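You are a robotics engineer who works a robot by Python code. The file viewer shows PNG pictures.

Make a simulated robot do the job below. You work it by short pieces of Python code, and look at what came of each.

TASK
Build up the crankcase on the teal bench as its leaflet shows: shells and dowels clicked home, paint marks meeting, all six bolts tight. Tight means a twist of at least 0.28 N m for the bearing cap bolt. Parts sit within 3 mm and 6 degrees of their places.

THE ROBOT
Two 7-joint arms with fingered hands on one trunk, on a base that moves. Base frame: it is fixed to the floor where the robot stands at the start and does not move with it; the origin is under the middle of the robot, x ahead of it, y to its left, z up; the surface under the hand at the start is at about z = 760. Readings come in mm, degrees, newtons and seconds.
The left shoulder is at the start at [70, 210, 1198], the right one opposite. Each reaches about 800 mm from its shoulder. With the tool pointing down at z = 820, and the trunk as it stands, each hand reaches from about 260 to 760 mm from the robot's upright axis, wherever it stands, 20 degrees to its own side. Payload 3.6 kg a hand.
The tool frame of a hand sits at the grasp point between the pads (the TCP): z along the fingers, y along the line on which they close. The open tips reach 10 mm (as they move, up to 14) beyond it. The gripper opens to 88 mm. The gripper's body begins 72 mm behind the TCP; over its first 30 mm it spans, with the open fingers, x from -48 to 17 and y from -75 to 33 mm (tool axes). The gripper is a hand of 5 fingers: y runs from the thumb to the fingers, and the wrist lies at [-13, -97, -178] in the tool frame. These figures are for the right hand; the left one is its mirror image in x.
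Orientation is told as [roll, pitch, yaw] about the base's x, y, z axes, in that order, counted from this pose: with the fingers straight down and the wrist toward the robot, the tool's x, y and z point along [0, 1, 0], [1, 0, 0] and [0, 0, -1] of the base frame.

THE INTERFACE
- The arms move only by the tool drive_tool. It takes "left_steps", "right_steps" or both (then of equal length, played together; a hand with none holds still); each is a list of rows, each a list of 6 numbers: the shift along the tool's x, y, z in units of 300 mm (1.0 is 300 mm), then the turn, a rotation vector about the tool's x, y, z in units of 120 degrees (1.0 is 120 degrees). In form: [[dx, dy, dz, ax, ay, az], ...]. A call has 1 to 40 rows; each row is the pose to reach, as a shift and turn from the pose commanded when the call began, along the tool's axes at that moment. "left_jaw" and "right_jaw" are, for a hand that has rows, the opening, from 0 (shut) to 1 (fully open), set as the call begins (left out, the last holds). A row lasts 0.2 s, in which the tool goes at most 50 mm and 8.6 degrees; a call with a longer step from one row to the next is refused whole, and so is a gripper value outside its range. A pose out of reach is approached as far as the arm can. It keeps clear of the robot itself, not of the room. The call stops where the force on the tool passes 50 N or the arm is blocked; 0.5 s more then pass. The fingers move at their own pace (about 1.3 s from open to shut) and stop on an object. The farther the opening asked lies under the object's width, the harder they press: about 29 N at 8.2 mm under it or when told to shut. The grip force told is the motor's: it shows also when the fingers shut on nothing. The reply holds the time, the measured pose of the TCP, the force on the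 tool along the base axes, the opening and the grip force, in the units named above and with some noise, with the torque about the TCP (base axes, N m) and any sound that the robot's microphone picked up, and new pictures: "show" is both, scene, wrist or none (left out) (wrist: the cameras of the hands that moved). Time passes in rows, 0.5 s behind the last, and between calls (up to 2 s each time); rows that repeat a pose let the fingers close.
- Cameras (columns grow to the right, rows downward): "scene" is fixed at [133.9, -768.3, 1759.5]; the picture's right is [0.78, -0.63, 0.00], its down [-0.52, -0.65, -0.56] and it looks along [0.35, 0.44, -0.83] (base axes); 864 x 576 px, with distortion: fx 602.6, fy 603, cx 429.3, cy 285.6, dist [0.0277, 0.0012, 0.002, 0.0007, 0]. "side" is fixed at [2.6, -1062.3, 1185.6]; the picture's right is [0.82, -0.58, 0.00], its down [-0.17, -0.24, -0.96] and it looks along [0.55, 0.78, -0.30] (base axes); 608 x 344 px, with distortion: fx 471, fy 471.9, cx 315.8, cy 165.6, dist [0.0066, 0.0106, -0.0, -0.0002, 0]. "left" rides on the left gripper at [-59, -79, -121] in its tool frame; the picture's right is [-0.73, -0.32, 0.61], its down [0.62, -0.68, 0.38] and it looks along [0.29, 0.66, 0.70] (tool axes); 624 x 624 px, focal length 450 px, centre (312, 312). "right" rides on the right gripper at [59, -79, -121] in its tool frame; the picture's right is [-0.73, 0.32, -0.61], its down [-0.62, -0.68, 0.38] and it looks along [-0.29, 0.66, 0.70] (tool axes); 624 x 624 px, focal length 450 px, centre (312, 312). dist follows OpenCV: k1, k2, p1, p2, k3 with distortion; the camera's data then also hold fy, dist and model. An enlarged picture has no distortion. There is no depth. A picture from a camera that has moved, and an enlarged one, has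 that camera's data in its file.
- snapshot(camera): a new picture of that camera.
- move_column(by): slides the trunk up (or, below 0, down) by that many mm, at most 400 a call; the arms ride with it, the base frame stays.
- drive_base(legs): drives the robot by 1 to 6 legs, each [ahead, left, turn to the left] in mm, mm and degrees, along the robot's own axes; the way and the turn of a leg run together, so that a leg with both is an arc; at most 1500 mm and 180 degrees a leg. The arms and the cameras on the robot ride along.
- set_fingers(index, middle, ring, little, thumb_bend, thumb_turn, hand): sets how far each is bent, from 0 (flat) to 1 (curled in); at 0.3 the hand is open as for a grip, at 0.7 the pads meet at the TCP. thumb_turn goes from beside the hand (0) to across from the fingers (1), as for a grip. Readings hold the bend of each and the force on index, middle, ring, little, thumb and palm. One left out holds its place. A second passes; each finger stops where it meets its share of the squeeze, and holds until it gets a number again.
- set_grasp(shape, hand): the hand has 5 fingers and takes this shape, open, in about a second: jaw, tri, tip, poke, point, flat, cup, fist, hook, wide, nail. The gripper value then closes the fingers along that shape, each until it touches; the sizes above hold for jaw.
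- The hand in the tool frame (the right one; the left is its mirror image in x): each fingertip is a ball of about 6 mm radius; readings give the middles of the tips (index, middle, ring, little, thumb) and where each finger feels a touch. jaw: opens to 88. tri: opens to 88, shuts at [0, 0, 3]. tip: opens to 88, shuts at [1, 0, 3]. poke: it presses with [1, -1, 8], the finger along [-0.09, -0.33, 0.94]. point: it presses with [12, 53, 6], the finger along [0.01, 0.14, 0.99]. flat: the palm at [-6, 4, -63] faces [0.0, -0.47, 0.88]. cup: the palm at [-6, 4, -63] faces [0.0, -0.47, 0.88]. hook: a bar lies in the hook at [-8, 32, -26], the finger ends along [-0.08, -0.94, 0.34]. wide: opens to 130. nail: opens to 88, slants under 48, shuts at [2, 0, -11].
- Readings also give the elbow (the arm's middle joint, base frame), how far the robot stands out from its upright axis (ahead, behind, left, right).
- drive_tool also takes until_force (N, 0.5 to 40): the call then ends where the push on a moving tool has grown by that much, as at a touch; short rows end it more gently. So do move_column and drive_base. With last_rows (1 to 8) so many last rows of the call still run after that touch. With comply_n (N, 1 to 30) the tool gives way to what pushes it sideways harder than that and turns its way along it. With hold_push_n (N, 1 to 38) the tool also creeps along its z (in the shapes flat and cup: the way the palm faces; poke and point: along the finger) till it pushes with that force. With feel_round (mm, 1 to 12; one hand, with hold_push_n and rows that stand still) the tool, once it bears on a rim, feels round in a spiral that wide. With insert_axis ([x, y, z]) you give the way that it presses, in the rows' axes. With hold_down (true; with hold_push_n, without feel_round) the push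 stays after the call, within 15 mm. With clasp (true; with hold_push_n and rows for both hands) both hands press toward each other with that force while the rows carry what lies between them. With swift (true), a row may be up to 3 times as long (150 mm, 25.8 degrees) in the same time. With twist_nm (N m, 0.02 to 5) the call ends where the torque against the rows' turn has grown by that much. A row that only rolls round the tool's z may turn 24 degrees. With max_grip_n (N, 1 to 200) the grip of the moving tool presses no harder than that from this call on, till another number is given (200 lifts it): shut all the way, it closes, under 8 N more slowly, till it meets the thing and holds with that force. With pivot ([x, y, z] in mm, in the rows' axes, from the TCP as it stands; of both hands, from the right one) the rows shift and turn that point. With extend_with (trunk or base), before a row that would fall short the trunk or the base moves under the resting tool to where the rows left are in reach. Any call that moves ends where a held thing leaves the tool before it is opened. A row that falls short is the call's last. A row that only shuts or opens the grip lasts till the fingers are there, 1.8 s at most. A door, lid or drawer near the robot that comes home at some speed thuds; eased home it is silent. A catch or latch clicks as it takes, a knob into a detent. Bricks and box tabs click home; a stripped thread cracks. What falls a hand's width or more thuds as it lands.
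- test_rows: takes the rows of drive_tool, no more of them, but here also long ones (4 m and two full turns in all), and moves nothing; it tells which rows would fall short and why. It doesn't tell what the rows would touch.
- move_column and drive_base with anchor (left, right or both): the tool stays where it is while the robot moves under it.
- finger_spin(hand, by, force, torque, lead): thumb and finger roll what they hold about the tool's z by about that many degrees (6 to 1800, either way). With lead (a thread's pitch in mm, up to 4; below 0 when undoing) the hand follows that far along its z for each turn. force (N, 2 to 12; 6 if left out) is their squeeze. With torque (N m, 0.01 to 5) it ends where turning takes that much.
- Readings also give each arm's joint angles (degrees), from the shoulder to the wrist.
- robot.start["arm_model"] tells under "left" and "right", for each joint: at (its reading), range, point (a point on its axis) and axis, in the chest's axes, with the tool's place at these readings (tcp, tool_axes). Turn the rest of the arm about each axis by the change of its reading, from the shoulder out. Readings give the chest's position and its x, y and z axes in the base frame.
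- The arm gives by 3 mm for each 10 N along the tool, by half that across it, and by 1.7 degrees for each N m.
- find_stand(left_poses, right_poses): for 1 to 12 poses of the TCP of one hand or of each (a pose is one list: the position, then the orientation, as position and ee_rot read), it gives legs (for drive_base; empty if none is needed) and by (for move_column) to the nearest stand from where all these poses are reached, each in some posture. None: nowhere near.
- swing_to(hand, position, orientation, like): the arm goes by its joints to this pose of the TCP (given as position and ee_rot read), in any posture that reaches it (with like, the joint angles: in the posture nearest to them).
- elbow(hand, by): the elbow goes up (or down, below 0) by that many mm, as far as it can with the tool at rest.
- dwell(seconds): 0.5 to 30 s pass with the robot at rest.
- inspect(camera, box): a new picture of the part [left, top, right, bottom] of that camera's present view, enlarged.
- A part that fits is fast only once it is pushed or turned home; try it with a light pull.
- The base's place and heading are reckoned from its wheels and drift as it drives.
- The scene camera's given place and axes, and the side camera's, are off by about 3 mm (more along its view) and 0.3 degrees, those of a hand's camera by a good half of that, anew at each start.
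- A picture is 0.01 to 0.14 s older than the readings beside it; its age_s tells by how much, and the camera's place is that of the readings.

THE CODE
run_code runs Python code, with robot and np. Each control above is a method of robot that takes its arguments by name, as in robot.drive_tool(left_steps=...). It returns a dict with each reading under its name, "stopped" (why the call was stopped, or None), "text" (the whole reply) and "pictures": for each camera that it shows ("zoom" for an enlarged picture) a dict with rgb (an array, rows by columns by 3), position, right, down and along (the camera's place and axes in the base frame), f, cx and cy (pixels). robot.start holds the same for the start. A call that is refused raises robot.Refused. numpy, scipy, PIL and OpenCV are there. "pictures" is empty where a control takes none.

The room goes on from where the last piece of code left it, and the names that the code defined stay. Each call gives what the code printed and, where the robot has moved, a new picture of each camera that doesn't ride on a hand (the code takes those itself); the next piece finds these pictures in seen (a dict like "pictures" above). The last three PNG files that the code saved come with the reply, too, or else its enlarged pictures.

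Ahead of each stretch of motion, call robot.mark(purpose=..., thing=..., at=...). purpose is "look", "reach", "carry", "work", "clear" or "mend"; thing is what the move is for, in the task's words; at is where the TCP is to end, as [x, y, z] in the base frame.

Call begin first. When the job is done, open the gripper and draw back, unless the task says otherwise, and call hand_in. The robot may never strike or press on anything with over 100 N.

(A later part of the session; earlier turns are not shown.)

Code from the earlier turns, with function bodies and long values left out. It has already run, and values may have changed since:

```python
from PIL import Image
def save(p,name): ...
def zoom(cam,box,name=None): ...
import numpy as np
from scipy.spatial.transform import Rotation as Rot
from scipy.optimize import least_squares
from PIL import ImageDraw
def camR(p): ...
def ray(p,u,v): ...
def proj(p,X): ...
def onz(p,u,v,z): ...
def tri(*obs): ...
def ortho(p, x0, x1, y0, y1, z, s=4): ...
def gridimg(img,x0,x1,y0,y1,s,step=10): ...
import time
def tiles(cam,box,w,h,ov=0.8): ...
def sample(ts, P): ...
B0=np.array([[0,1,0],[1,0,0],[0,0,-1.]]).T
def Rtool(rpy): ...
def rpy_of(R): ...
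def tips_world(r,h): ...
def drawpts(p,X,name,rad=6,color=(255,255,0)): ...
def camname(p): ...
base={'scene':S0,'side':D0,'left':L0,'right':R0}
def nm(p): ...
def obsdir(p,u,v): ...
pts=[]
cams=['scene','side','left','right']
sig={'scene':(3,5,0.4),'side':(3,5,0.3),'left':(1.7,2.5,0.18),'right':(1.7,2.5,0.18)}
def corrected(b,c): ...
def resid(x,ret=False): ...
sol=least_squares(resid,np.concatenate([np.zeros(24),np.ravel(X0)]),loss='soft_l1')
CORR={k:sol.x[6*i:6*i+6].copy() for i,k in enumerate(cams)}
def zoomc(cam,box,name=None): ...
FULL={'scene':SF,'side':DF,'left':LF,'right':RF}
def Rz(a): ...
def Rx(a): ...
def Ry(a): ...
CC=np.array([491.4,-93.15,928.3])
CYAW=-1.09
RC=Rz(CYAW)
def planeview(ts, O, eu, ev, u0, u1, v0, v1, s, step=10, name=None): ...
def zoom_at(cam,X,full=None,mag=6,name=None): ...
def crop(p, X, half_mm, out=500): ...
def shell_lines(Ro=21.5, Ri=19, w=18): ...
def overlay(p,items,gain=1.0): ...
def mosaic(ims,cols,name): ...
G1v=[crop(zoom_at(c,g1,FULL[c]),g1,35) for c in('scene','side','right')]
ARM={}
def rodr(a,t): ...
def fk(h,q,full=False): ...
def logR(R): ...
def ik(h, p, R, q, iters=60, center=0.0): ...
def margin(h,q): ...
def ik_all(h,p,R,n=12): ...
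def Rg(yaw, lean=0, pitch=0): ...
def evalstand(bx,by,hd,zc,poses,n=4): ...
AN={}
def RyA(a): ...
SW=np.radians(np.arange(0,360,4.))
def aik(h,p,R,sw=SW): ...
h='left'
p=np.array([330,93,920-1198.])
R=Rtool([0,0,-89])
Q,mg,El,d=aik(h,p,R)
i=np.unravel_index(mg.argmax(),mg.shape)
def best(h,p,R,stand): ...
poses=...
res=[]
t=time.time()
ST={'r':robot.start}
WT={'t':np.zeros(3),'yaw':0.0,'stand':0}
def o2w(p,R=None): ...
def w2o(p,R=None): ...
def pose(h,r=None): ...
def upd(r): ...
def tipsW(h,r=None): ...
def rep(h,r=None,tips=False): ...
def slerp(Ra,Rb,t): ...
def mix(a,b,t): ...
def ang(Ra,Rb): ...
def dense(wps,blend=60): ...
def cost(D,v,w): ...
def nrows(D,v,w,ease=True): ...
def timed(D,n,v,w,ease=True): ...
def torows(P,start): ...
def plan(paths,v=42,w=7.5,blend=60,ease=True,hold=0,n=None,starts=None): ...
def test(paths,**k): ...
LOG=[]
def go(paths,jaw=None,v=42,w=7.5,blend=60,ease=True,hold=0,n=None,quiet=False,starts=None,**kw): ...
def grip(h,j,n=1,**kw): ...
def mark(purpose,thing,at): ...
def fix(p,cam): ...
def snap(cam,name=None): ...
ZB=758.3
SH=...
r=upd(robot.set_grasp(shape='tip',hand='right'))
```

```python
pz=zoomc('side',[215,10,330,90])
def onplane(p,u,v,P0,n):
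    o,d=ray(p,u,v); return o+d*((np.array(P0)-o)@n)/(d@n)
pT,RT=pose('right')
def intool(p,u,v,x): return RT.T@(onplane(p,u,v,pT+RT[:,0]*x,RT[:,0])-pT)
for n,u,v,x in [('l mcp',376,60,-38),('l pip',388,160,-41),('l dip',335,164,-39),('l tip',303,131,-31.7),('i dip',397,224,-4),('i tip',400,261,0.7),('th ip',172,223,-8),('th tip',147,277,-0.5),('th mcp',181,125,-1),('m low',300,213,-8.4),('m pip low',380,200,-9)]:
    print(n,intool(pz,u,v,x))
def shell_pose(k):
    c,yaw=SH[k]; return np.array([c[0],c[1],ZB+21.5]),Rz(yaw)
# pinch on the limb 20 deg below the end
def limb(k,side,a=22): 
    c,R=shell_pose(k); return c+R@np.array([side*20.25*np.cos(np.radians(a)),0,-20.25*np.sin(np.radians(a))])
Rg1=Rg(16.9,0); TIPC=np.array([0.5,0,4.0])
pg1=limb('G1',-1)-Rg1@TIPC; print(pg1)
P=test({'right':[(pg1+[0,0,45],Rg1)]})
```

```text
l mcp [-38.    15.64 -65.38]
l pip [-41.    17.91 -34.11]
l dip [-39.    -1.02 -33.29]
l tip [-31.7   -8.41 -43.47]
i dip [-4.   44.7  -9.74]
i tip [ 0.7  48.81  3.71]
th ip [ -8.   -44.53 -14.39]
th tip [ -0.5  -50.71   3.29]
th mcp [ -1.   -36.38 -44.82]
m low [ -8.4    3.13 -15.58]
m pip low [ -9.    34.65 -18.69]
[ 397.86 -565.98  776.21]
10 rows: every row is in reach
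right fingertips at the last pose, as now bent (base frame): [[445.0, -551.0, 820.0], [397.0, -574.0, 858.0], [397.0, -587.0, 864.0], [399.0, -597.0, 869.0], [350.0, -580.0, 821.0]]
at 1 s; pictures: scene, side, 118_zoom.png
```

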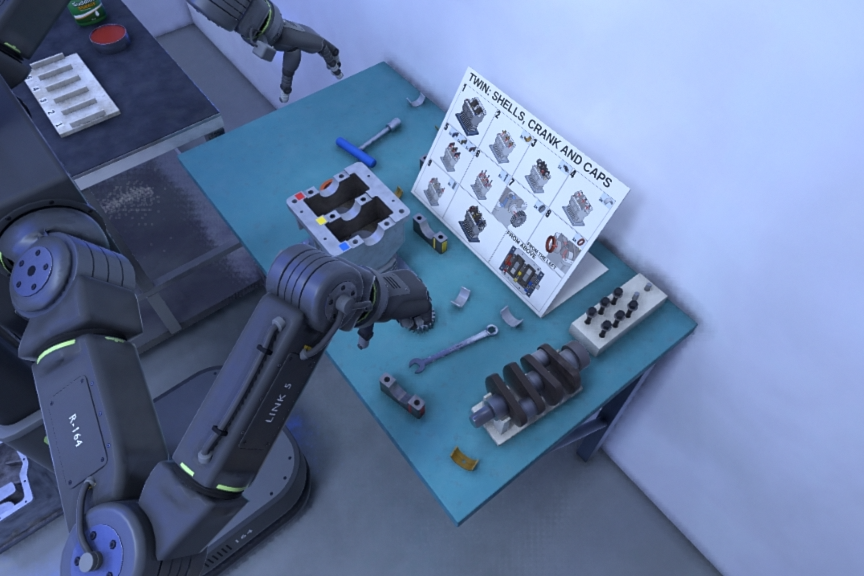

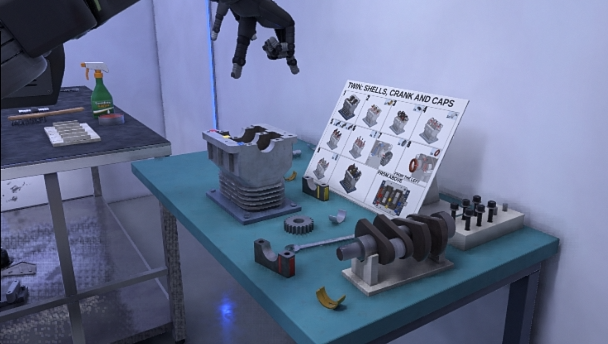

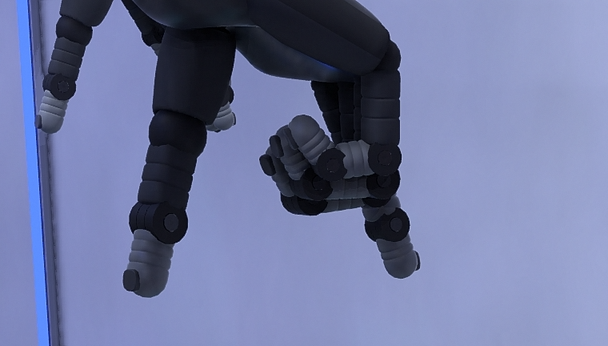

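```python
mark('reach','lower shell',pg1)
go({'right':[(pg1+[-10,0,120],Rg1),(pg1+[0,0,35],Rg1)]},jaw={'right':34/88})
rep('right',tips=True)
f=snap('right'); c,R=shell_pose('G1')
z=zoom_at('right',c+[0,0,5],f,3.0)
def balls(h,idx=(0,4),r=6):
    T=tipsW(h); return [T[i] for i in idx]
def drawballs(im,p,X,rad=6):
    d=ImageDraw.Draw(im)
    for x in X:
        u,v=proj(p,x)[0]; rr=rad*p['f']/((x-p['position'])@p['along']); d.ellipse([u-rr,v-rr,u+rr,v+rr],outline=(255,255,0))
    return im
SL=shell_lines(21.5,19,20)
mosaic([drawballs(overlay(f,[(SL,c,R)]),f,balls('right')),drawballs(overlay(z,[(SL,c,R)]),z,balls('right'))],2,'a.png')
```

```text
t=4.4 right p=[ 397.7 -566.1  812.8] rpy=[ 0.  -0.2 16.7] F=[-0.3  0.3 -1. ] T=[0.01 0.04 0.01] w=33.4 g=0.1 ff=[0.0, 0.1, 0.0, 0.0, 0.1, 0.0] q=[-24.9, 69.2, 11.0, 77.2, 103.5, -42.9, -50.2] stop=None chestz=1198.1
   >> right joints allow a turn about the tool's z of: [10.0, -40.0]
   err [-0.16 -0.12  1.59] 0.28 rows 11
t=4.4 right p=[ 397.7 -566.1  812.8] rpy=[ 0.  -0.2 16.7] F=[-0.3  0.3 -1. ] T=[0.01 0.04 0.01] w=33.4 g=0.1 ff=[0.0, 0.1, 0.0, 0.0, 0.1, 0.0] q=[-24.9, 69.2, 11.0, 77.2, 103.5, -42.9, -50.2] stop=None chestz=1198.1
  tips [[-0.7, 23.2, 3.2], [-7.4, -3.2, -39.9], [-21.2, -6.8, -46.6], [-30.3, -6.6, -51.5], [-0.1, -23.8, 3.1]] bend [0.54, 0.93, 0.95, 0.96, 0.56, 1.0]
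   >> right joints allow a turn about the tool's z of: [10.0, -40.0]
at 4 s; pictures: scene, side, a.png
```

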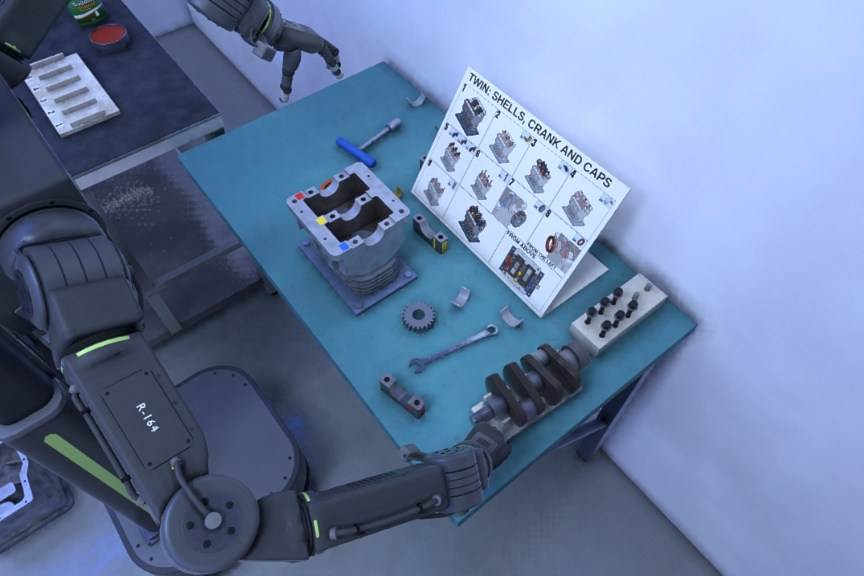

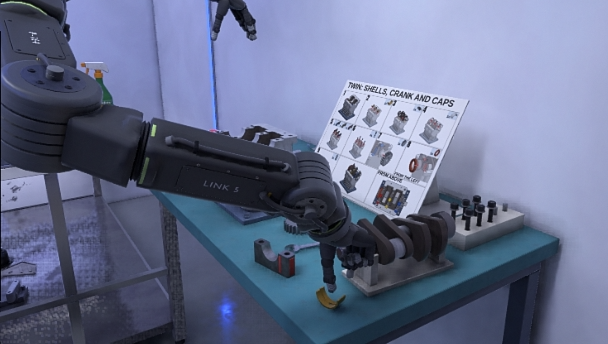

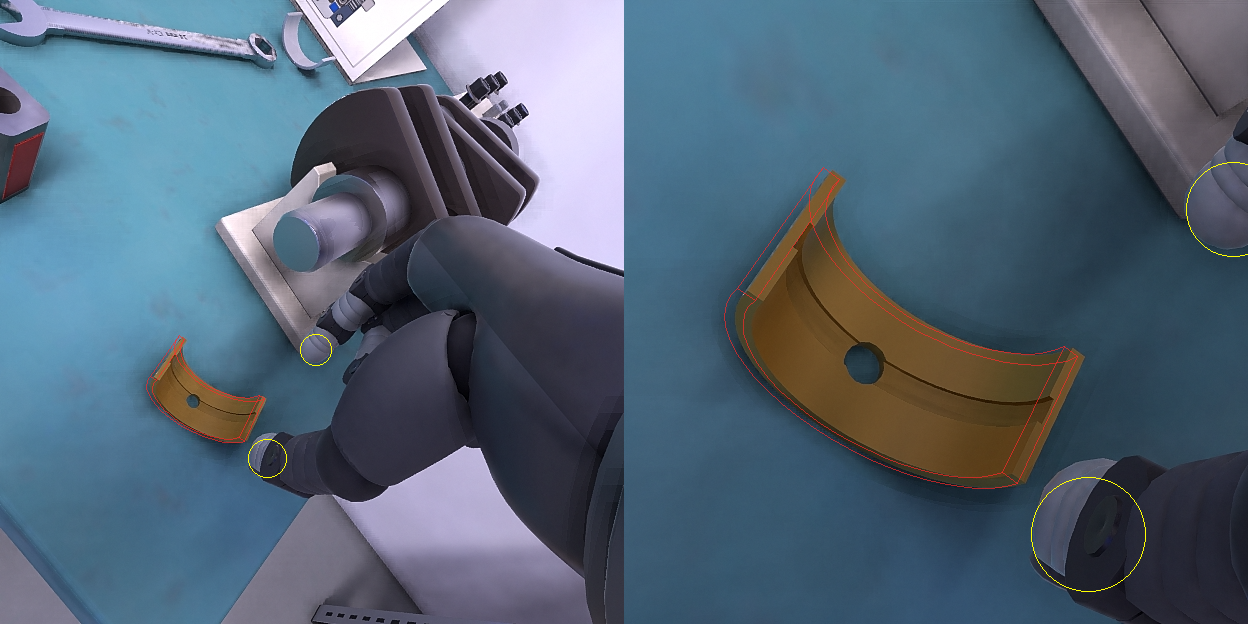

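```python
zG=z
s=zoom_at('side',c+[0,-10,15])
s2_=crop(s,c+[0,-10,15],45,624)
mosaic([drawballs(overlay(s2_,[(SL,c,R)],1.5),s2_,balls('right')),zoom_at('right',tipsW('right')[[0,4]].mean(0),f,3.2)['rgb']],2,'a.png')
zc_=zoomc('right',[260,70,480,290],'b.png')
```

```text
at 4 s; pictures: a.png, b.png
```

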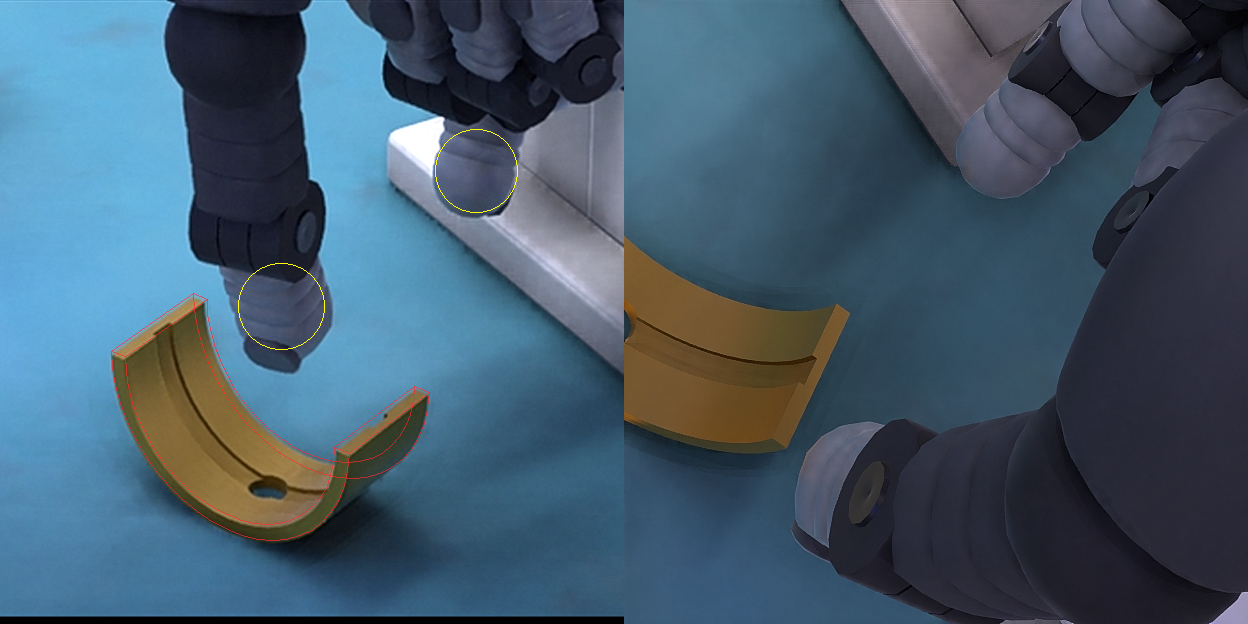

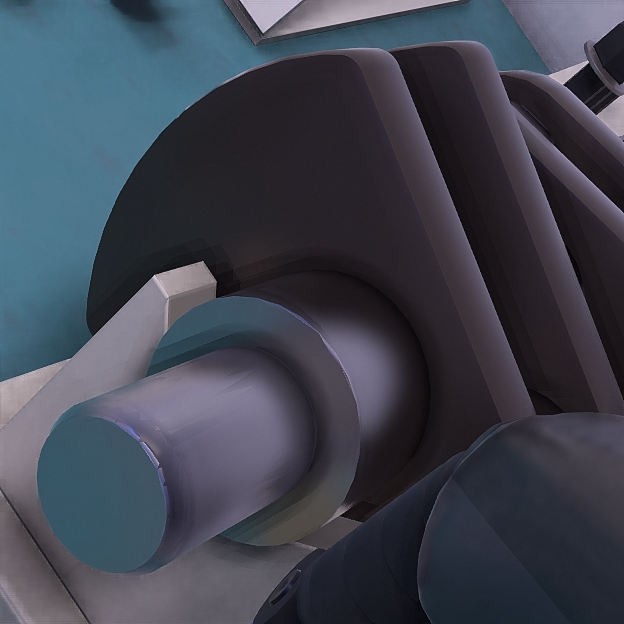

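```python
TIPC=np.array([-0.3,-0.2,3.3])
pg1=limb('G1',-1)-Rg1@TIPC+Rg1[:,0]*-0.4
go({'right':[(pg1,Rg1)]},v=15)
grip('right',0.0,max_grip_n=10)
z=zoom_at('right',c+[0,0,0],None,3.0)
s2_=crop(zoom_at('side',c+[0,-10,5]),c+[0,-10,5],45,624)
mosaic([overlay(z,[(SL,c,R)]),drawballs(overlay(s2_,[(SL,c,R)],1.5),s2_,balls('right'))],2,'a.png')
```

```text
t=6.0 right p=[ 398.2 -565.2  773.6] rpy=[ 0.1  0.3 17.3] F=[ 0.5 -0.4 -0.2] T=[-0.01 -0.02  0.01] w=33.4 g=0.1 ff=[0.0, 0.0, 0.0, 0.0, 0.1, 0.0] q=[-15.8, 65.3, 1.8, 71.1, 103.0, -42.4, -55.4] stop=None chestz=1198.1
   >> right joints allow a turn about the tool's z of: [10.0, -40.0]
   err [ 0.26  0.34 -1.91] 0.51 rows 5
t=7.9 right p=[ 398.1 -565.1  773.4] rpy=[ 0.1  0.3 17.3] F=[-0.1 -0.4  0.3] T=[-0.01  0.03 -0.03] w=1.7 g=0.0 ff=[0.0, 0.0, 0.0, 0.0, 0.0, 0.1] q=[-15.8, 65.3, 1.8, 71.1, 103.0, -42.3, -55.4] stop=stopped in row 1 (right hand): the held thing left the tool; the commanded pose is now the measured one chestz=1198.1
  tips [[1.3, 8.0, 4.3], [-7.4, -3.2, -39.9], [-20.7, -5.8, -46.4], [-29.8, -7.7, -52.0], [0.7, -6.8, 1.1]] bend [0.66, 0.93, 0.95, 0.96, 0.69, 1.0]
   >> right joints allow a turn about the tool's z of: [10.0, -40.0]
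   >> stopped in row 1 (right hand): the held thing left the tool; the commanded pose is now the measured one
at 8 s; pictures: scene, side, a.png
```

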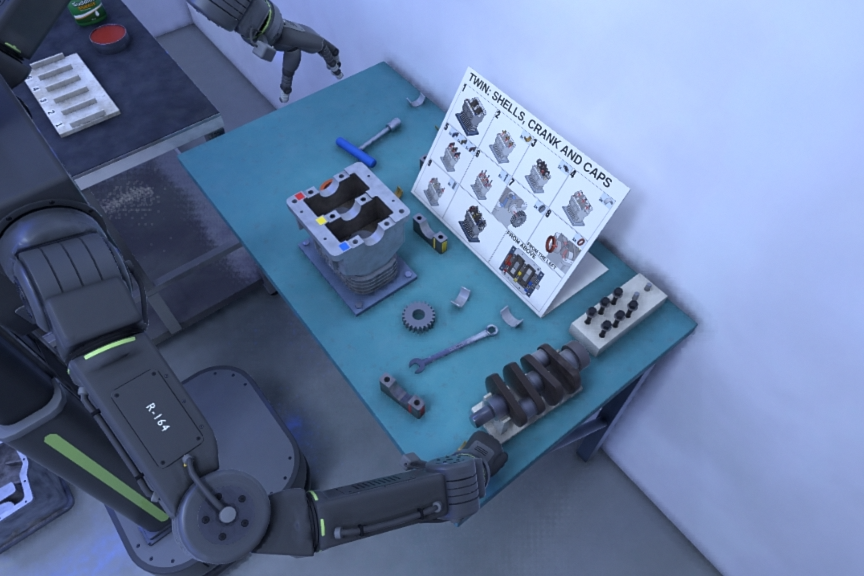

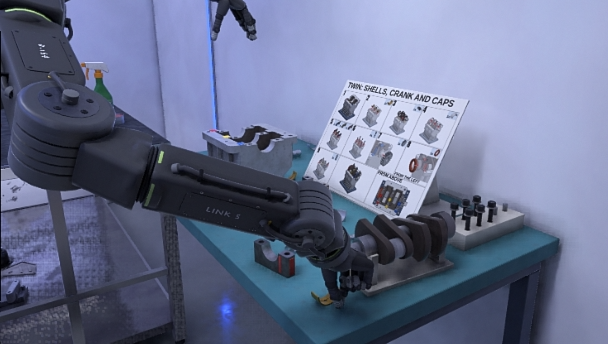

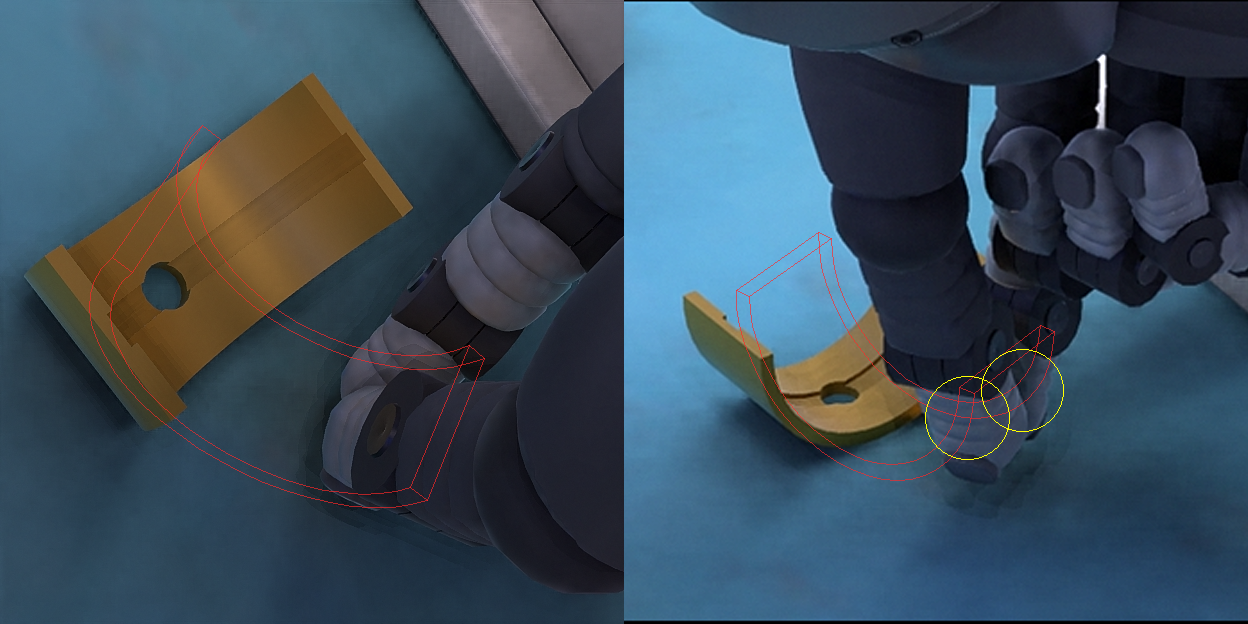

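```python
zG2=z
OBS=[]   # dict(cam,stand,pos,R,dir,id,sig)
KNOWN={} # id -> (X,sigma)
def addobs(p,u,v,pid,sig=0.0008,cam=None):
    raw=p.get('raw',p); cam=cam or p.get('cam') or nm(p)
    OBS.append(dict(cam=cam,stand=p.get('stand',0),pos=np.array(raw['position'],float),R=camR(raw),dir=camR(p)@ray(p,u,v)[1],id=pid,sig=sig))
PT={}
for j,(o,kn,sg,name) in enumerate(pts):
    pid=name if name!='leaf' else 'leaf%d'%j
    if name in('st1','st2','nose'): continue
    for k,d in o: OBS.append(dict(cam=k,stand=0,pos=np.array(base[k]['position'],float),R=camR(base[k]),dir=d,id=pid,sig=sg*(2 if name=='leaf' else 1)))
    PT[pid]=sol.x[24+3*j:27+3*j].copy()
    if kn is not None: KNOWN[pid]=(kn,1.2)
a,b,c_=G1v
for pid,ob in {'g1a':[(a,166,88),(b,178,111),(c_,155,138),(zG,209,170)],'g1b':[(a,89,206),(b,89,173),(c_,111,296),(zG,124,292)],'g1c':[(a,426,256),(b,421,213),(c_,439,197),(zG,460,357)],'g1d':[(a,351,374),(b,337,280),(c_,410,350),(zG,402,480)]}.items():
    for o in ob: addobs(*o,pid)
    PT[pid]=tri(*ob)[0]
addobs(zG,240,363,'gh',0.002)
STANDS={0:np.zeros(3)}
def BA(verbose=True):
    ids=sorted({o['id'] for o in OBS}); ix={k:i for i,k in enumerate(ids)}; sts=[s for s in sorted(STANDS) if s>0]; ns=len(sts)
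    ci=np.array([cams.index(o['cam']) for o in OBS]); si=np.array([sts.index(o['stand'])+1 if (o['stand']>0 and o['cam'] in('left','right')) else 0 for o in OBS])
    pi=np.array([ix[o['id']] for o in OBS]); Pp=np.array([o['pos'] for o in OBS]); Rr=np.array([o['R'] for o in OBS]); Dd=np.array([o['dir'] for o in OBS]); Sg=np.array([o['sig'] for o in OBS])
    kn=[k for k in KNOWN if k in ix]; pr=np.concatenate([[sig[k][0],sig[k][0],sig[k][1]]+[sig[k][2]]*3 for k in cams])
    def f(x,ret=False):
        C=x[:24].reshape(4,6); S=np.vstack([np.zeros(3),x[24:24+3*ns].reshape(ns,3)]); X=x[24+3*ns:].reshape(-1,3)
        Xw=X[pi]-np.c_[S[si,:2],np.zeros(len(si))]; a=np.radians(S[si,2]); ca,sa=np.cos(a),np.sin(a)
        Xo=np.stack([ca*Xw[:,0]+sa*Xw[:,1],-sa*Xw[:,0]+ca*Xw[:,1],Xw[:,2]],1)
        c=np.einsum('nij,nj->ni',Rr,Xo-Pp)-C[ci,:3]; c=np.einsum('nij,nj->ni',Rot.from_rotvec(np.radians(C[:,3:])).as_matrix()[ci],c)
        n=np.linalg.norm(c,axis=1); e=c/n[:,None]-Dd
        if ret: return np.linalg.norm(e,axis=1)*n
        return np.concatenate([(e/Sg[:,None]).ravel(),x[:24]/pr,(S[1:]/[60,60,5]).ravel()]+[(X[ix[k]]-KNOWN[k][0])/KNOWN[k][1] for k in kn])
    x0=np.concatenate([np.ravel([CORR[k] for k in cams]),np.ravel([STANDS[s] for s in sts]),np.ravel([PT[k] for k in ids])])
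    s=least_squares(f,x0,loss='soft_l1',x_scale='jac',max_nfev=60); x=s.x
    for i,k in enumerate(cams): CORR[k]=x[6*i:6*i+6].copy()
    for i,k in enumerate(sts): STANDS[k]=x[24+3*i:27+3*i].copy()
    X=x[24+3*ns:].reshape(-1,3); dX=X-np.array([PT[k] for k in ids])
    for k in ids: PT[k]=X[ix[k]].copy()
    S=STANDS[WT['stand']]; WT['t']=np.array([S[0],S[1],0]); WT['yaw']=S[2]
    e=f(x,True)
    if verbose:
        print('CORR',CORR,'\nSTANDS',STANDS,'mean shift',dX.mean(0),'rms',np.sqrt((e**2).mean()).round(2))
        print('worst',[(OBS[i]['id'],OBS[i]['cam'],OBS[i]['stand'],round(e[i],2)) for i in np.argsort(-e)[:6]])
def refix(p):
    q=dict(p); pos,R=corrected(p['raw'],CORR[p['cam']])
    if p['cam'] in('left','right'):
        S=STANDS[p.get('stand',0)]; Q=Rz(S[2]); pos=Q@pos+[S[0],S[1],0]; R=R@Q.T
    q['position']=pos; q['right'],q['down'],q['along']=R; return q
# index tip seen by the side camera and by the hand camera in the pose above the shell
Tabove=np.array([397.7,-566.1,812.8])+Rtool([0,-0.2,16.7])@np.array([-0.7,23.2,3.2])
BA()
for k in('Rn','Bf','g1a','g1d','gh'): print(k,PT[k])
zG2=refix(zG2)
print([onz(zG2,u,v,PT['g1a'][2]) for u,v in((312,73),(413,208),(62,244),(185,410))], onz(zG2,165,286,PT['gh'][2]))
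```

```text
CORR {'scene': array([ 1.51, -2.97, -1.86, -0.51, -0.29,  0.04]), 'side': array([ 0.71, -1.09,  1.68, -0.02,  0.05,  0.26]), 'left': array([-1.48, -0.73,  0.29, -0.03,  0.15,  0.05]), 'right': array([-2.35, -1.04, -2.85, -0.14, -0.15, -0.01])} 
STANDS {0: array([0., 0., 0.])} mean shift [1.23 0.55 0.09] rms 0.15
worst [('g1b', 'right', 0, np.float64(1.09)), ('g1d', 'side', 0, np.float64(0.55)), ('lth', 'side', 0, np.float64(0.5)), ('g1a', 'right', 0, np.float64(0.49)), ('lth', 'scene', 0, np.float64(0.49)), ('s3', 'side', 0, np.float64(0.41))]
Rn [459.58 -16.84 927.94]
Bf [ 525.03 -168.45  928.15]
g1a [ 397.1  -524.15  778.99]
g1d [ 390.74 -570.96  779.3 ]
gh [ 393.88 -547.49  760.02]
[array([ 414.4 , -525.37,  778.99]), array([ 414.37, -545.55,  778.99]), array([ 373.53, -525.11,  778.99]), array([ 372.99, -545.34,  778.99])] [ 392.5  -535.18  760.02]
at 8 s; pictures: none, as the robot has not moved
```

```python
SH['G1']=([392.9,-535.3],0.3); ZB=758.0
c,R=shell_pose('G1')
Rg1=Rg(0.3,20); TIPC=np.array([-0.3,-0.2,3.2])
pg1=c+[0,0,-4.8]-Rg1@TIPC; print(pg1)
mark('mend','lower shell',pg1)
go({'right':[(pg1+[0,-25,1],Rg1),(pg1,Rg1)]},jaw={'right':54/88},v=12,w=6,blend=6)
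rep('right',tips=True)
def look(h,X,items,mag=3.0,side=True,name='a.png',half=45,extra=()):
    f=snap(h); z=zoom_at(h,X,f,mag); ims=[drawballs(overlay(z,items,1.2),z,balls(h))]; out=[z]
    for cam in (('side','scene') if side is True else (side or ())):
        s=crop(zoom_at(cam,X),X,half,624); ims.append(drawballs(overlay(s,items,1.5),s,balls(h))); out.append(s)
    mosaic(ims+list(extra),len(ims)+len(extra),name); return out
for k in FULL: FULL[k]=refix(FULL[k]) if 'raw' in FULL[k] else FULL[k]
V=look('right',c,[(SL,c,R)],side=('side',))
```

```text
[ 393.1  -536.11  777.81]
t=10.7 right p=[ 391.9 -535.7  776.8] rpy=[19.8 -0.2  0.2] F=[ 0.5 -0.2  0.5] T=[ 0.    0.   -0.03] w=55.8 g=0.1 ff=[0.0, 0.0, 0.0, 0.1, 0.0, 0.1] q=[-18.6, 62.7, 5.8, 70.5, 110.9, -45.3, -38.9] stop=None chestz=1198.1
   >> right joints allow a turn about the tool's z of: [20.0, -40.0]
   err [-1.2   0.41 -1.01] 0.3 rows 9
t=10.7 right p=[ 391.9 -535.7  776.8] rpy=[19.8 -0.2  0.2] F=[ 0.5 -0.2  0.5] T=[ 0.    0.   -0.03] w=55.8 g=0.1 ff=[0.0, 0.0, 0.0, 0.1, 0.0, 0.1] q=[-18.6, 62.7, 5.8, 70.5, 110.9, -45.3, -38.9] stop=None chestz=1198.1
  tips [[-0.4, 32.5, 3.2], [-7.4, -3.2, -39.9], [-20.7, -5.8, -46.4], [-29.8, -7.7, -52.0], [0.4, -33.9, 3.0]] bend [0.45, 0.93, 0.95, 0.96, 0.44, 1.0]
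   >> right joints allow a turn about the tool's z of: [20.0, -40.0]
at 11 s; pictures: scene, side, a.png
```

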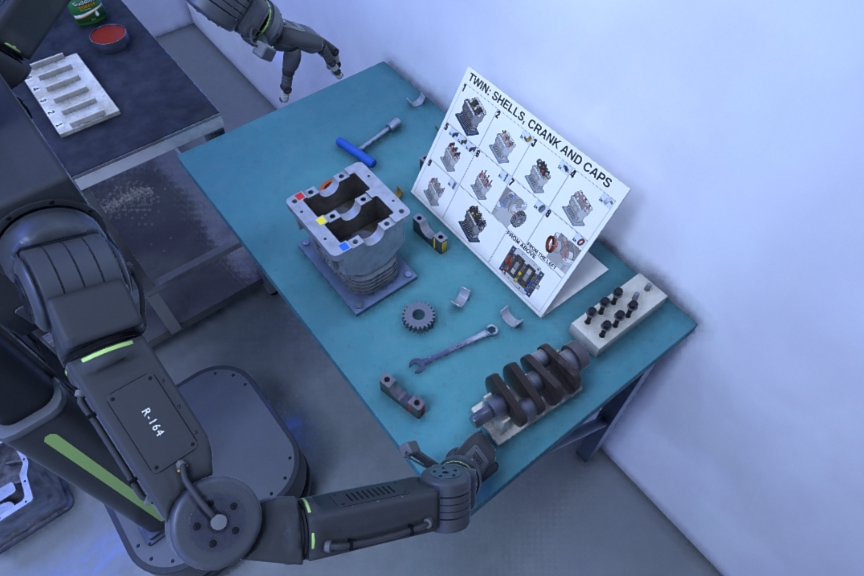

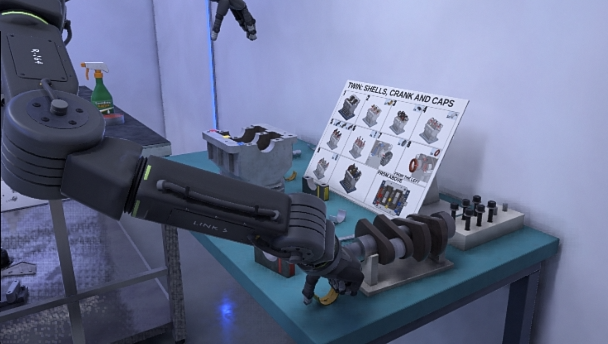

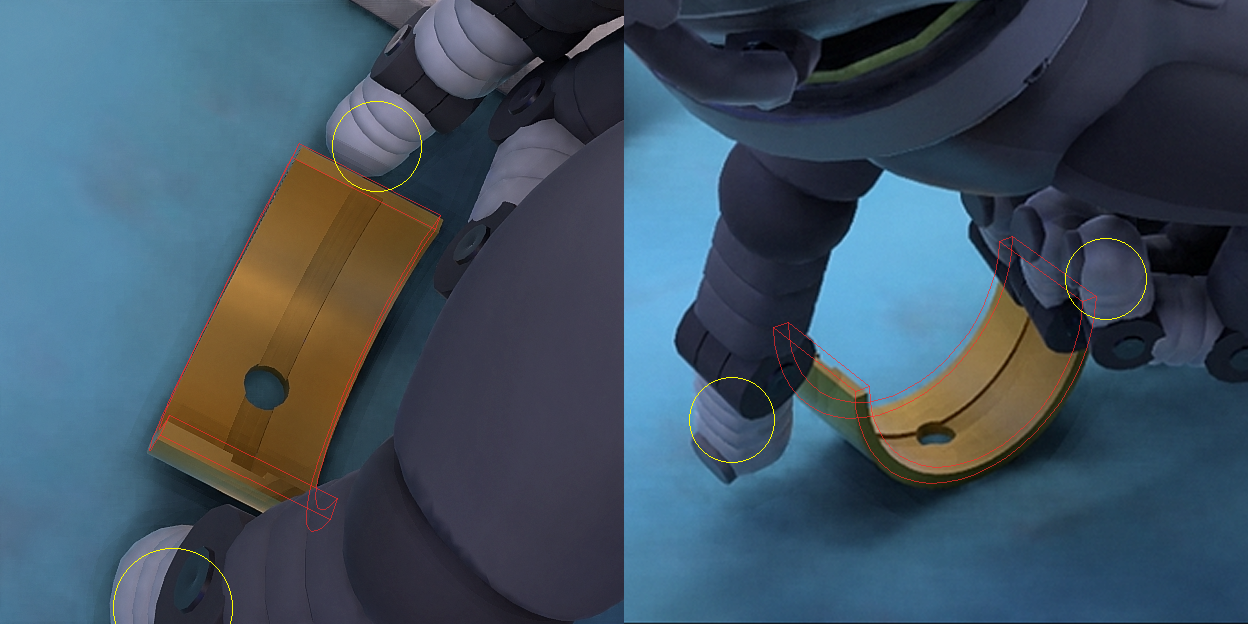

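```python
grip('right',0.0,max_grip_n=6)
V=look('right',c,[(SL,c,R)],side=('side',))
```

```text
t=12.1 right p=[ 392.1 -535.6  776.8] rpy=[19.8 -0.3  0.2] F=[-0.1 -0.6  0. ] T=[-0.04 -0.01  0.  ] w=36.5 g=5.7 ff=[5.5, 0.0, 0.0, 0.0, 5.5, 0.1] q=[-18.5, 62.7, 5.8, 70.5, 110.9, -45.3, -39.0] stop=None chestz=1198.1
  tips [[0.0, 21.9, 3.1], [-7.1, -2.9, -43.0], [-21.2, -5.5, -50.0], [-29.4, -6.4, -54.0], [0.4, -28.0, 2.6]] bend [0.55, 0.96, 0.97, 0.98, 0.53, 1.0]
   >> right joints allow a turn about the tool's z of: [20.0, -40.0]
at 12 s; pictures: scene, side, a.png
```

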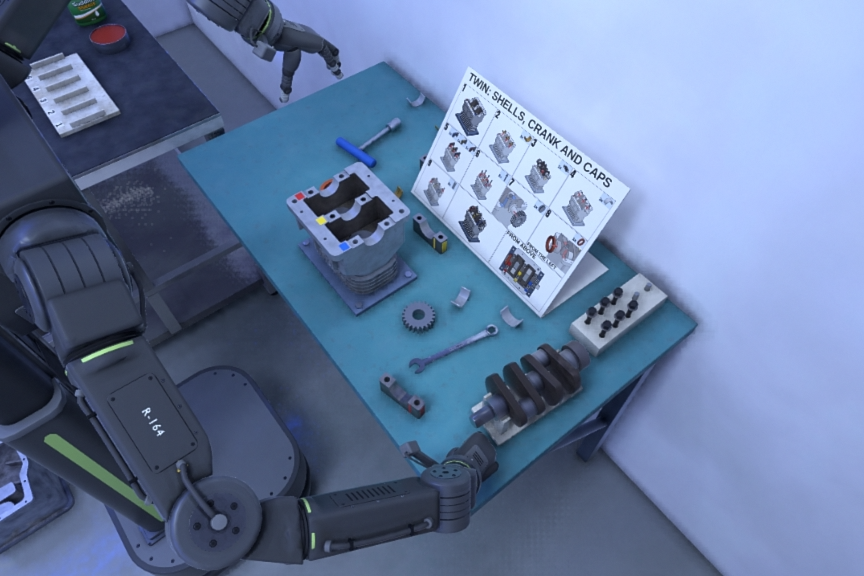

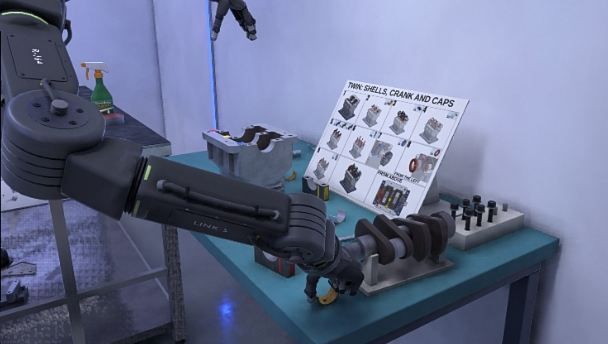

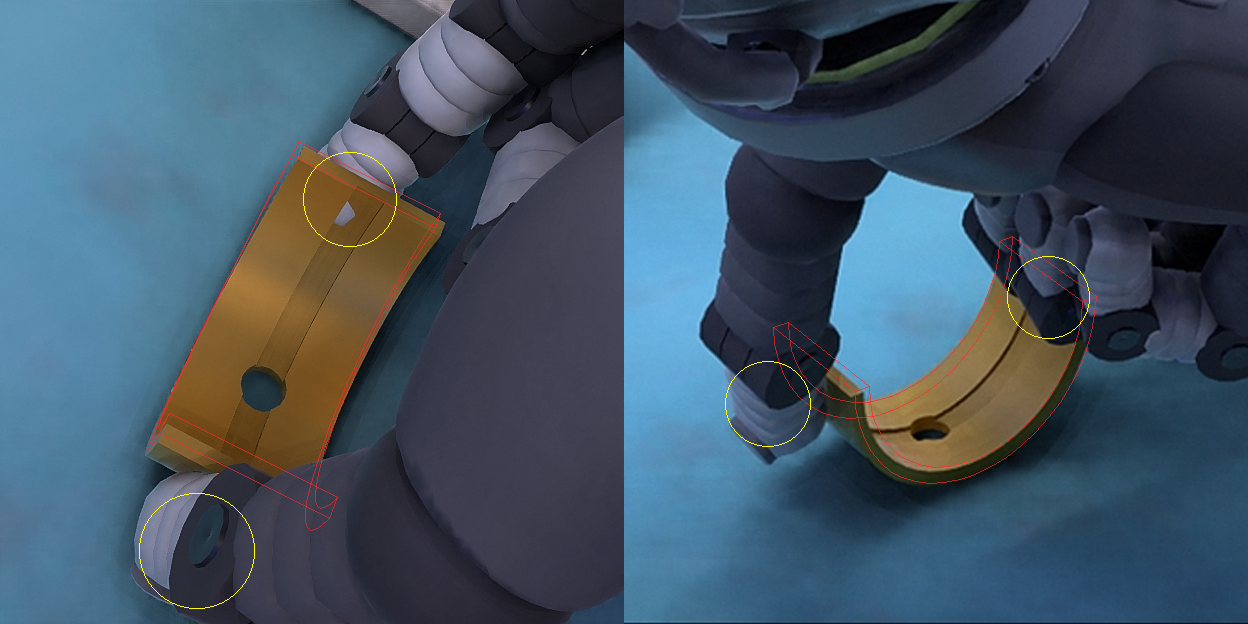

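```python
def casefit():
    global CC,CYAW,RC
    M={'Rn':(-34,75),'Rf':(34,75),'Yn':(-34,0),'Yf':(34,0),'Bn':(-34,-75),'Bf':(34,-75)}
    A=np.array(list(M.values()),float); B=np.array([PT[k] for k in M]); CC=B.mean(0); b=B[:,:2]-CC[:2]
    CYAW=np.degrees(np.arctan2((A[:,0]*b[:,1]-A[:,1]*b[:,0]).sum(),(A*b).sum())); RC=Rz(CYAW); print('case',CC,round(CYAW,2))
casefit()
def case(x,y,z=0): return CC+RC@np.array([x,y,z],float)
def circ(c,r,ax='z',n=32):
    t=np.linspace(0,2*np.pi,n+1); a,b=r*np.cos(t),r*np.sin(t); o=0*t
    return np.array(c)+{'z':np.c_[a,b,o],'y':np.c_[a,o,b],'x':np.c_[o,a,b]}[ax]
CL=[]
for y in(-75,0,75):
    for sx in(-1,1):
        CL.append(circ([34*sx,y,0],5.25)); CL.append(np.array([[46.7*sx,y-10,0],[21.6*sx,y-10,0],[21.6*sx,y+10,0],[46.7*sx,y+10,0]]))
    for dy in(-10,10): CL.append(circ([0,y+dy,0],21.6,'y')[16:])
CL+=[circ([-71,70,4],5.2),circ([71,-70,4],5.2)]
def inhand(h,c,R): p,Rt=pose(h); return Rt.T@(c-p),Rt.T@R
def tool_for(ih,c,R): Rt=R@ih[1].T; return np.array(c)-Rt@ih[0],Rt
def objpose(h,ih): p,Rt=pose(h); return p+Rt@ih[0],Rt@ih[1]
IH=inhand('right',c+[-0.8,-0.3,0],R)
p0,R0_=pose('right')
tgt=tool_for(IH,case(0,-75,34),RC)
path=[(p0+[-8,-10,110],R0_),(np.array([450,-330,1000.]),tgt[1]),(tgt[0]+[0,-10,35],tgt[1]),tgt]
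P=test({'right':path})
mark('carry','lower shell',tgt[0])
go({'right':path})
rep('right',tips=True)
c,R=objpose('right',IH)
V=look('right',c+[0,0,-15],[(SL,c,R),(CL,CC,RC)],mag=2.2,half=55)
```

```text
case [492.36 -92.57 927.95] -1.06
15 rows: every row is in reach
right fingertips at the last pose, as now bent (base frame): [[513.0, -167.0, 958.0], [488.0, -189.0, 998.0], [484.0, -204.0, 999.0], [483.0, -214.0, 1001.0], [464.0, -166.0, 958.0]]
t=16.3 right p=[ 491.  -168.4  959.4] rpy=[19.9 -0.2 -1. ] F=[ 0.2 -0.3 -0.1] T=[ 0.03 -0.05 -0.01] w=36.5 g=5.9 ff=[5.5, 0.0, 0.0, 0.1, 5.5, 0.0] q=[-57.6, 128.2, 35.5, 125.0, 39.9, -33.4, 109.2] stop=None chestz=1196.5
   >> right joints allow a turn about the tool's z of: [80.0, -120.0]
   err [ 0.02 -0.85  0.15] 0.21 rows 15
t=16.3 right p=[ 491.  -168.4  959.4] rpy=[19.9 -0.2 -1. ] F=[ 0.2 -0.3 -0.1] T=[ 0.03 -0.05 -0.01] w=36.5 g=5.9 ff=[5.5, 0.0, 0.0, 0.1, 5.5, 0.0] q=[-57.6, 128.2, 35.5, 125.0, 39.9, -33.4, 109.2] stop=None chestz=1196.5
  tips [[0.0, 21.9, 3.1], [-7.2, -0.7, -50.0], [-20.4, -4.8, -54.8], [-31.2, -4.8, -59.5], [0.6, -27.7, 3.2]] bend [0.55, 1.0, 1.0, 1.0, 0.53, 1.0]
   >> right joints allow a turn about the tool's z of: [80.0, -120.0]
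at 16 s; pictures: scene, side, a.png
```

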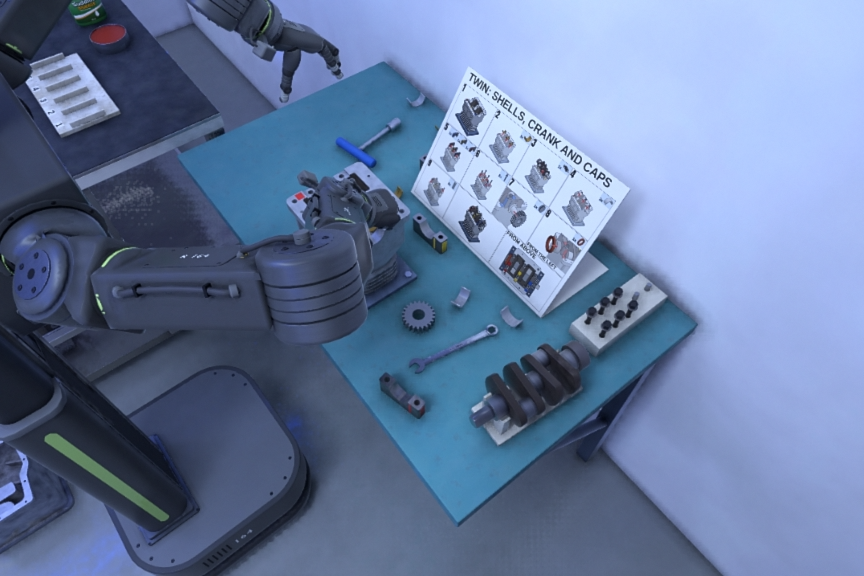

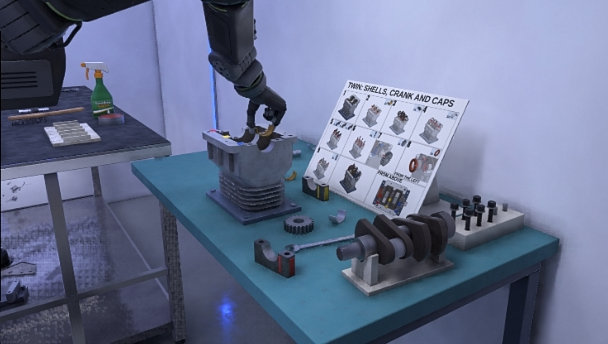

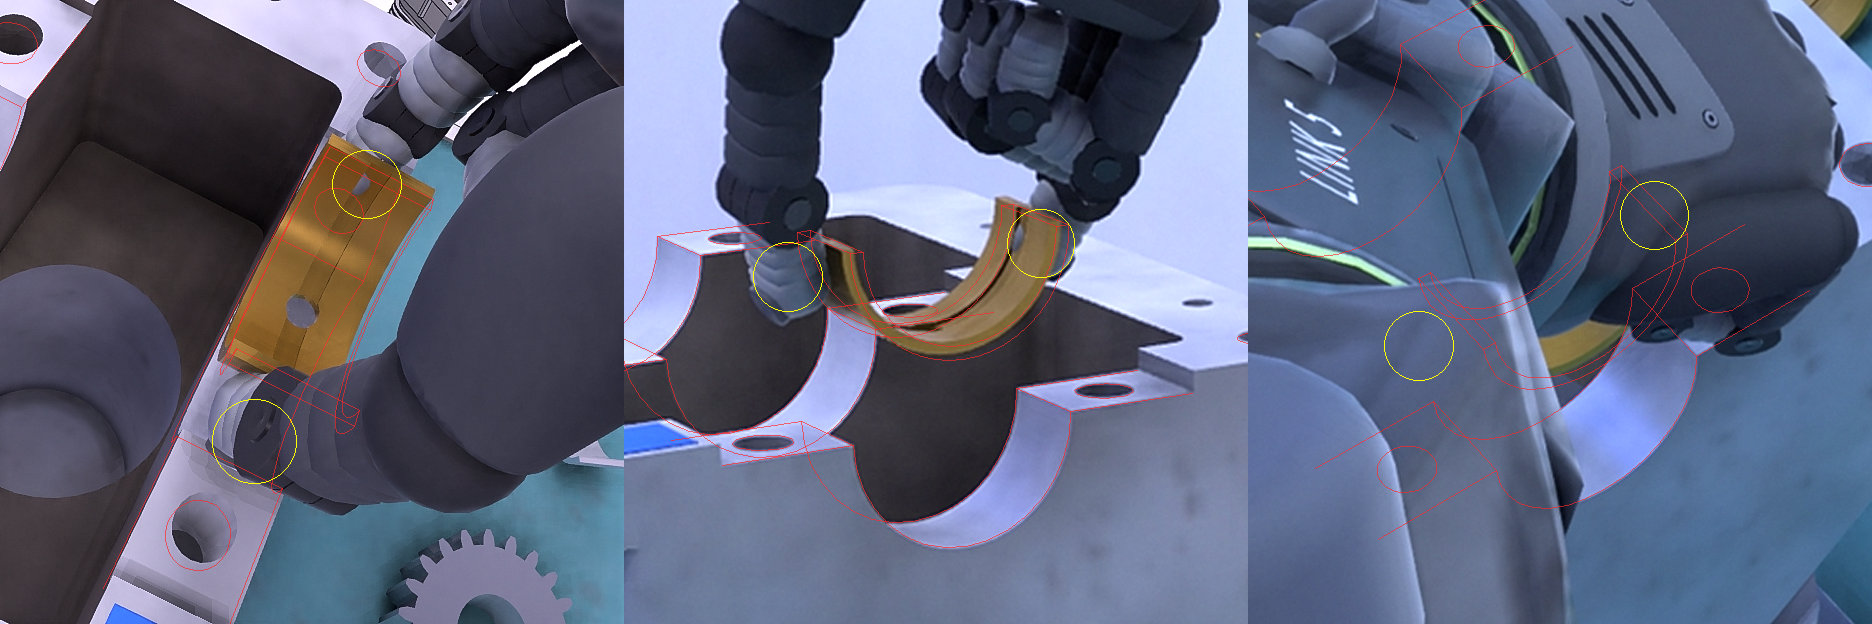

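```python
from scipy.ndimage import gaussian_filter, map_coordinates
def holefit(p,X,r,search=4,s=12,eu=(1,0,0),ev=(0,1,0)):
    h=r+search+2; g=np.arange(-h,h,1/s); U,Vv=np.meshgrid(g,g); eu=np.array(eu,float);ev=np.array(ev,float)
    img=sample([p],np.array(X)+U[...,None]*eu+Vv[...,None]*ev)
    I=gaussian_filter(np.log(img.astype(float).mean(2)+25),1.5); gy,gx=np.gradient(I)
    t=np.linspace(0,2*np.pi,72,endpoint=False); ct,st_=np.cos(t),np.sin(t)
    def sc(cx,cy):
        x=(cx[...,None]+r*ct+h)*s; y=(cy[...,None]+r*st_+h)*s
        a=map_coordinates(gx,[y,x],order=1); b=map_coordinates(gy,[y,x],order=1)
        return (np.sqrt(np.clip(np.abs(a*ct+b*st_)-np.abs(-a*st_+b*ct),0,None))).mean(-1)
    q=np.arange(-search,search,0.2); CX,CY=np.meshgrid(q,q); S=sc(CX,CY); i=np.unravel_index(S.argmax(),S.shape); cx,cy=CX[i],CY[i]
    q=np.arange(-0.3,0.31,0.05); CX,CY=np.meshgrid(q+cx,q+cy); S2=sc(CX,CY); i=np.unravel_index(S2.argmax(),S2.shape); cx,cy=CX[i],CY[i]
    im=Image.fromarray(img); d=ImageDraw.Draw(im); d.ellipse([(cx+h-r)*s,(cy+h-r)*s,(cx+h+r)*s,(cy+h+r)*s],outline=(255,0,0))
    return np.array(X)+cx*eu+cy*ev,S2.max()/ (np.median(S)+1e-9),im
HR={'Rn':5.25,'Rf':5.25,'Yn':5.25,'Yf':5.25,'Bn':5.25,'Bf':5.25,'Dn':5.2,'Df':5.2,'s1':3,'s2':3,'s3':3,'s4':3}
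def findholes(h,search=4,names=None,name='b.png'):
    f=snap(h); out={}; ims=[]
    for k in names or HR:
        u,v=proj(f,PT[k])[0]
        if (PT[k]-f['position'])@f['along']<20 or not(12<u<612 and 12<v<612): continue
        z=zoom_at(h,PT[k],f,4); X,q,im=holefit(z,PT[k],HR[k],search); out[k]=(z,X,q)
        im=im.resize((220,220)); ImageDraw.Draw(im).text((3,3),'%s q%.1f %s'%(k,q,np.round(X-PT[k],1)[:2]),fill=(255,255,0)); ims.append(im)
    if ims: mosaic(ims,6,name)
    return out
def useholes(H,names):
    for k in names:
        z,X,q=H[k]; addobs(z,*proj(z,X)[0],k,0.001)
H=findholes('right')
zs=zoom_at('right',c+[0,0,-8],None,3.5); s_=crop(zoom_at('side',c),c+[0,0,-8],30,624)
mosaic([zs['rgb'],s_['rgb']],2,'a.png')
```

```text
at 16 s; pictures: b.png, a.png
```

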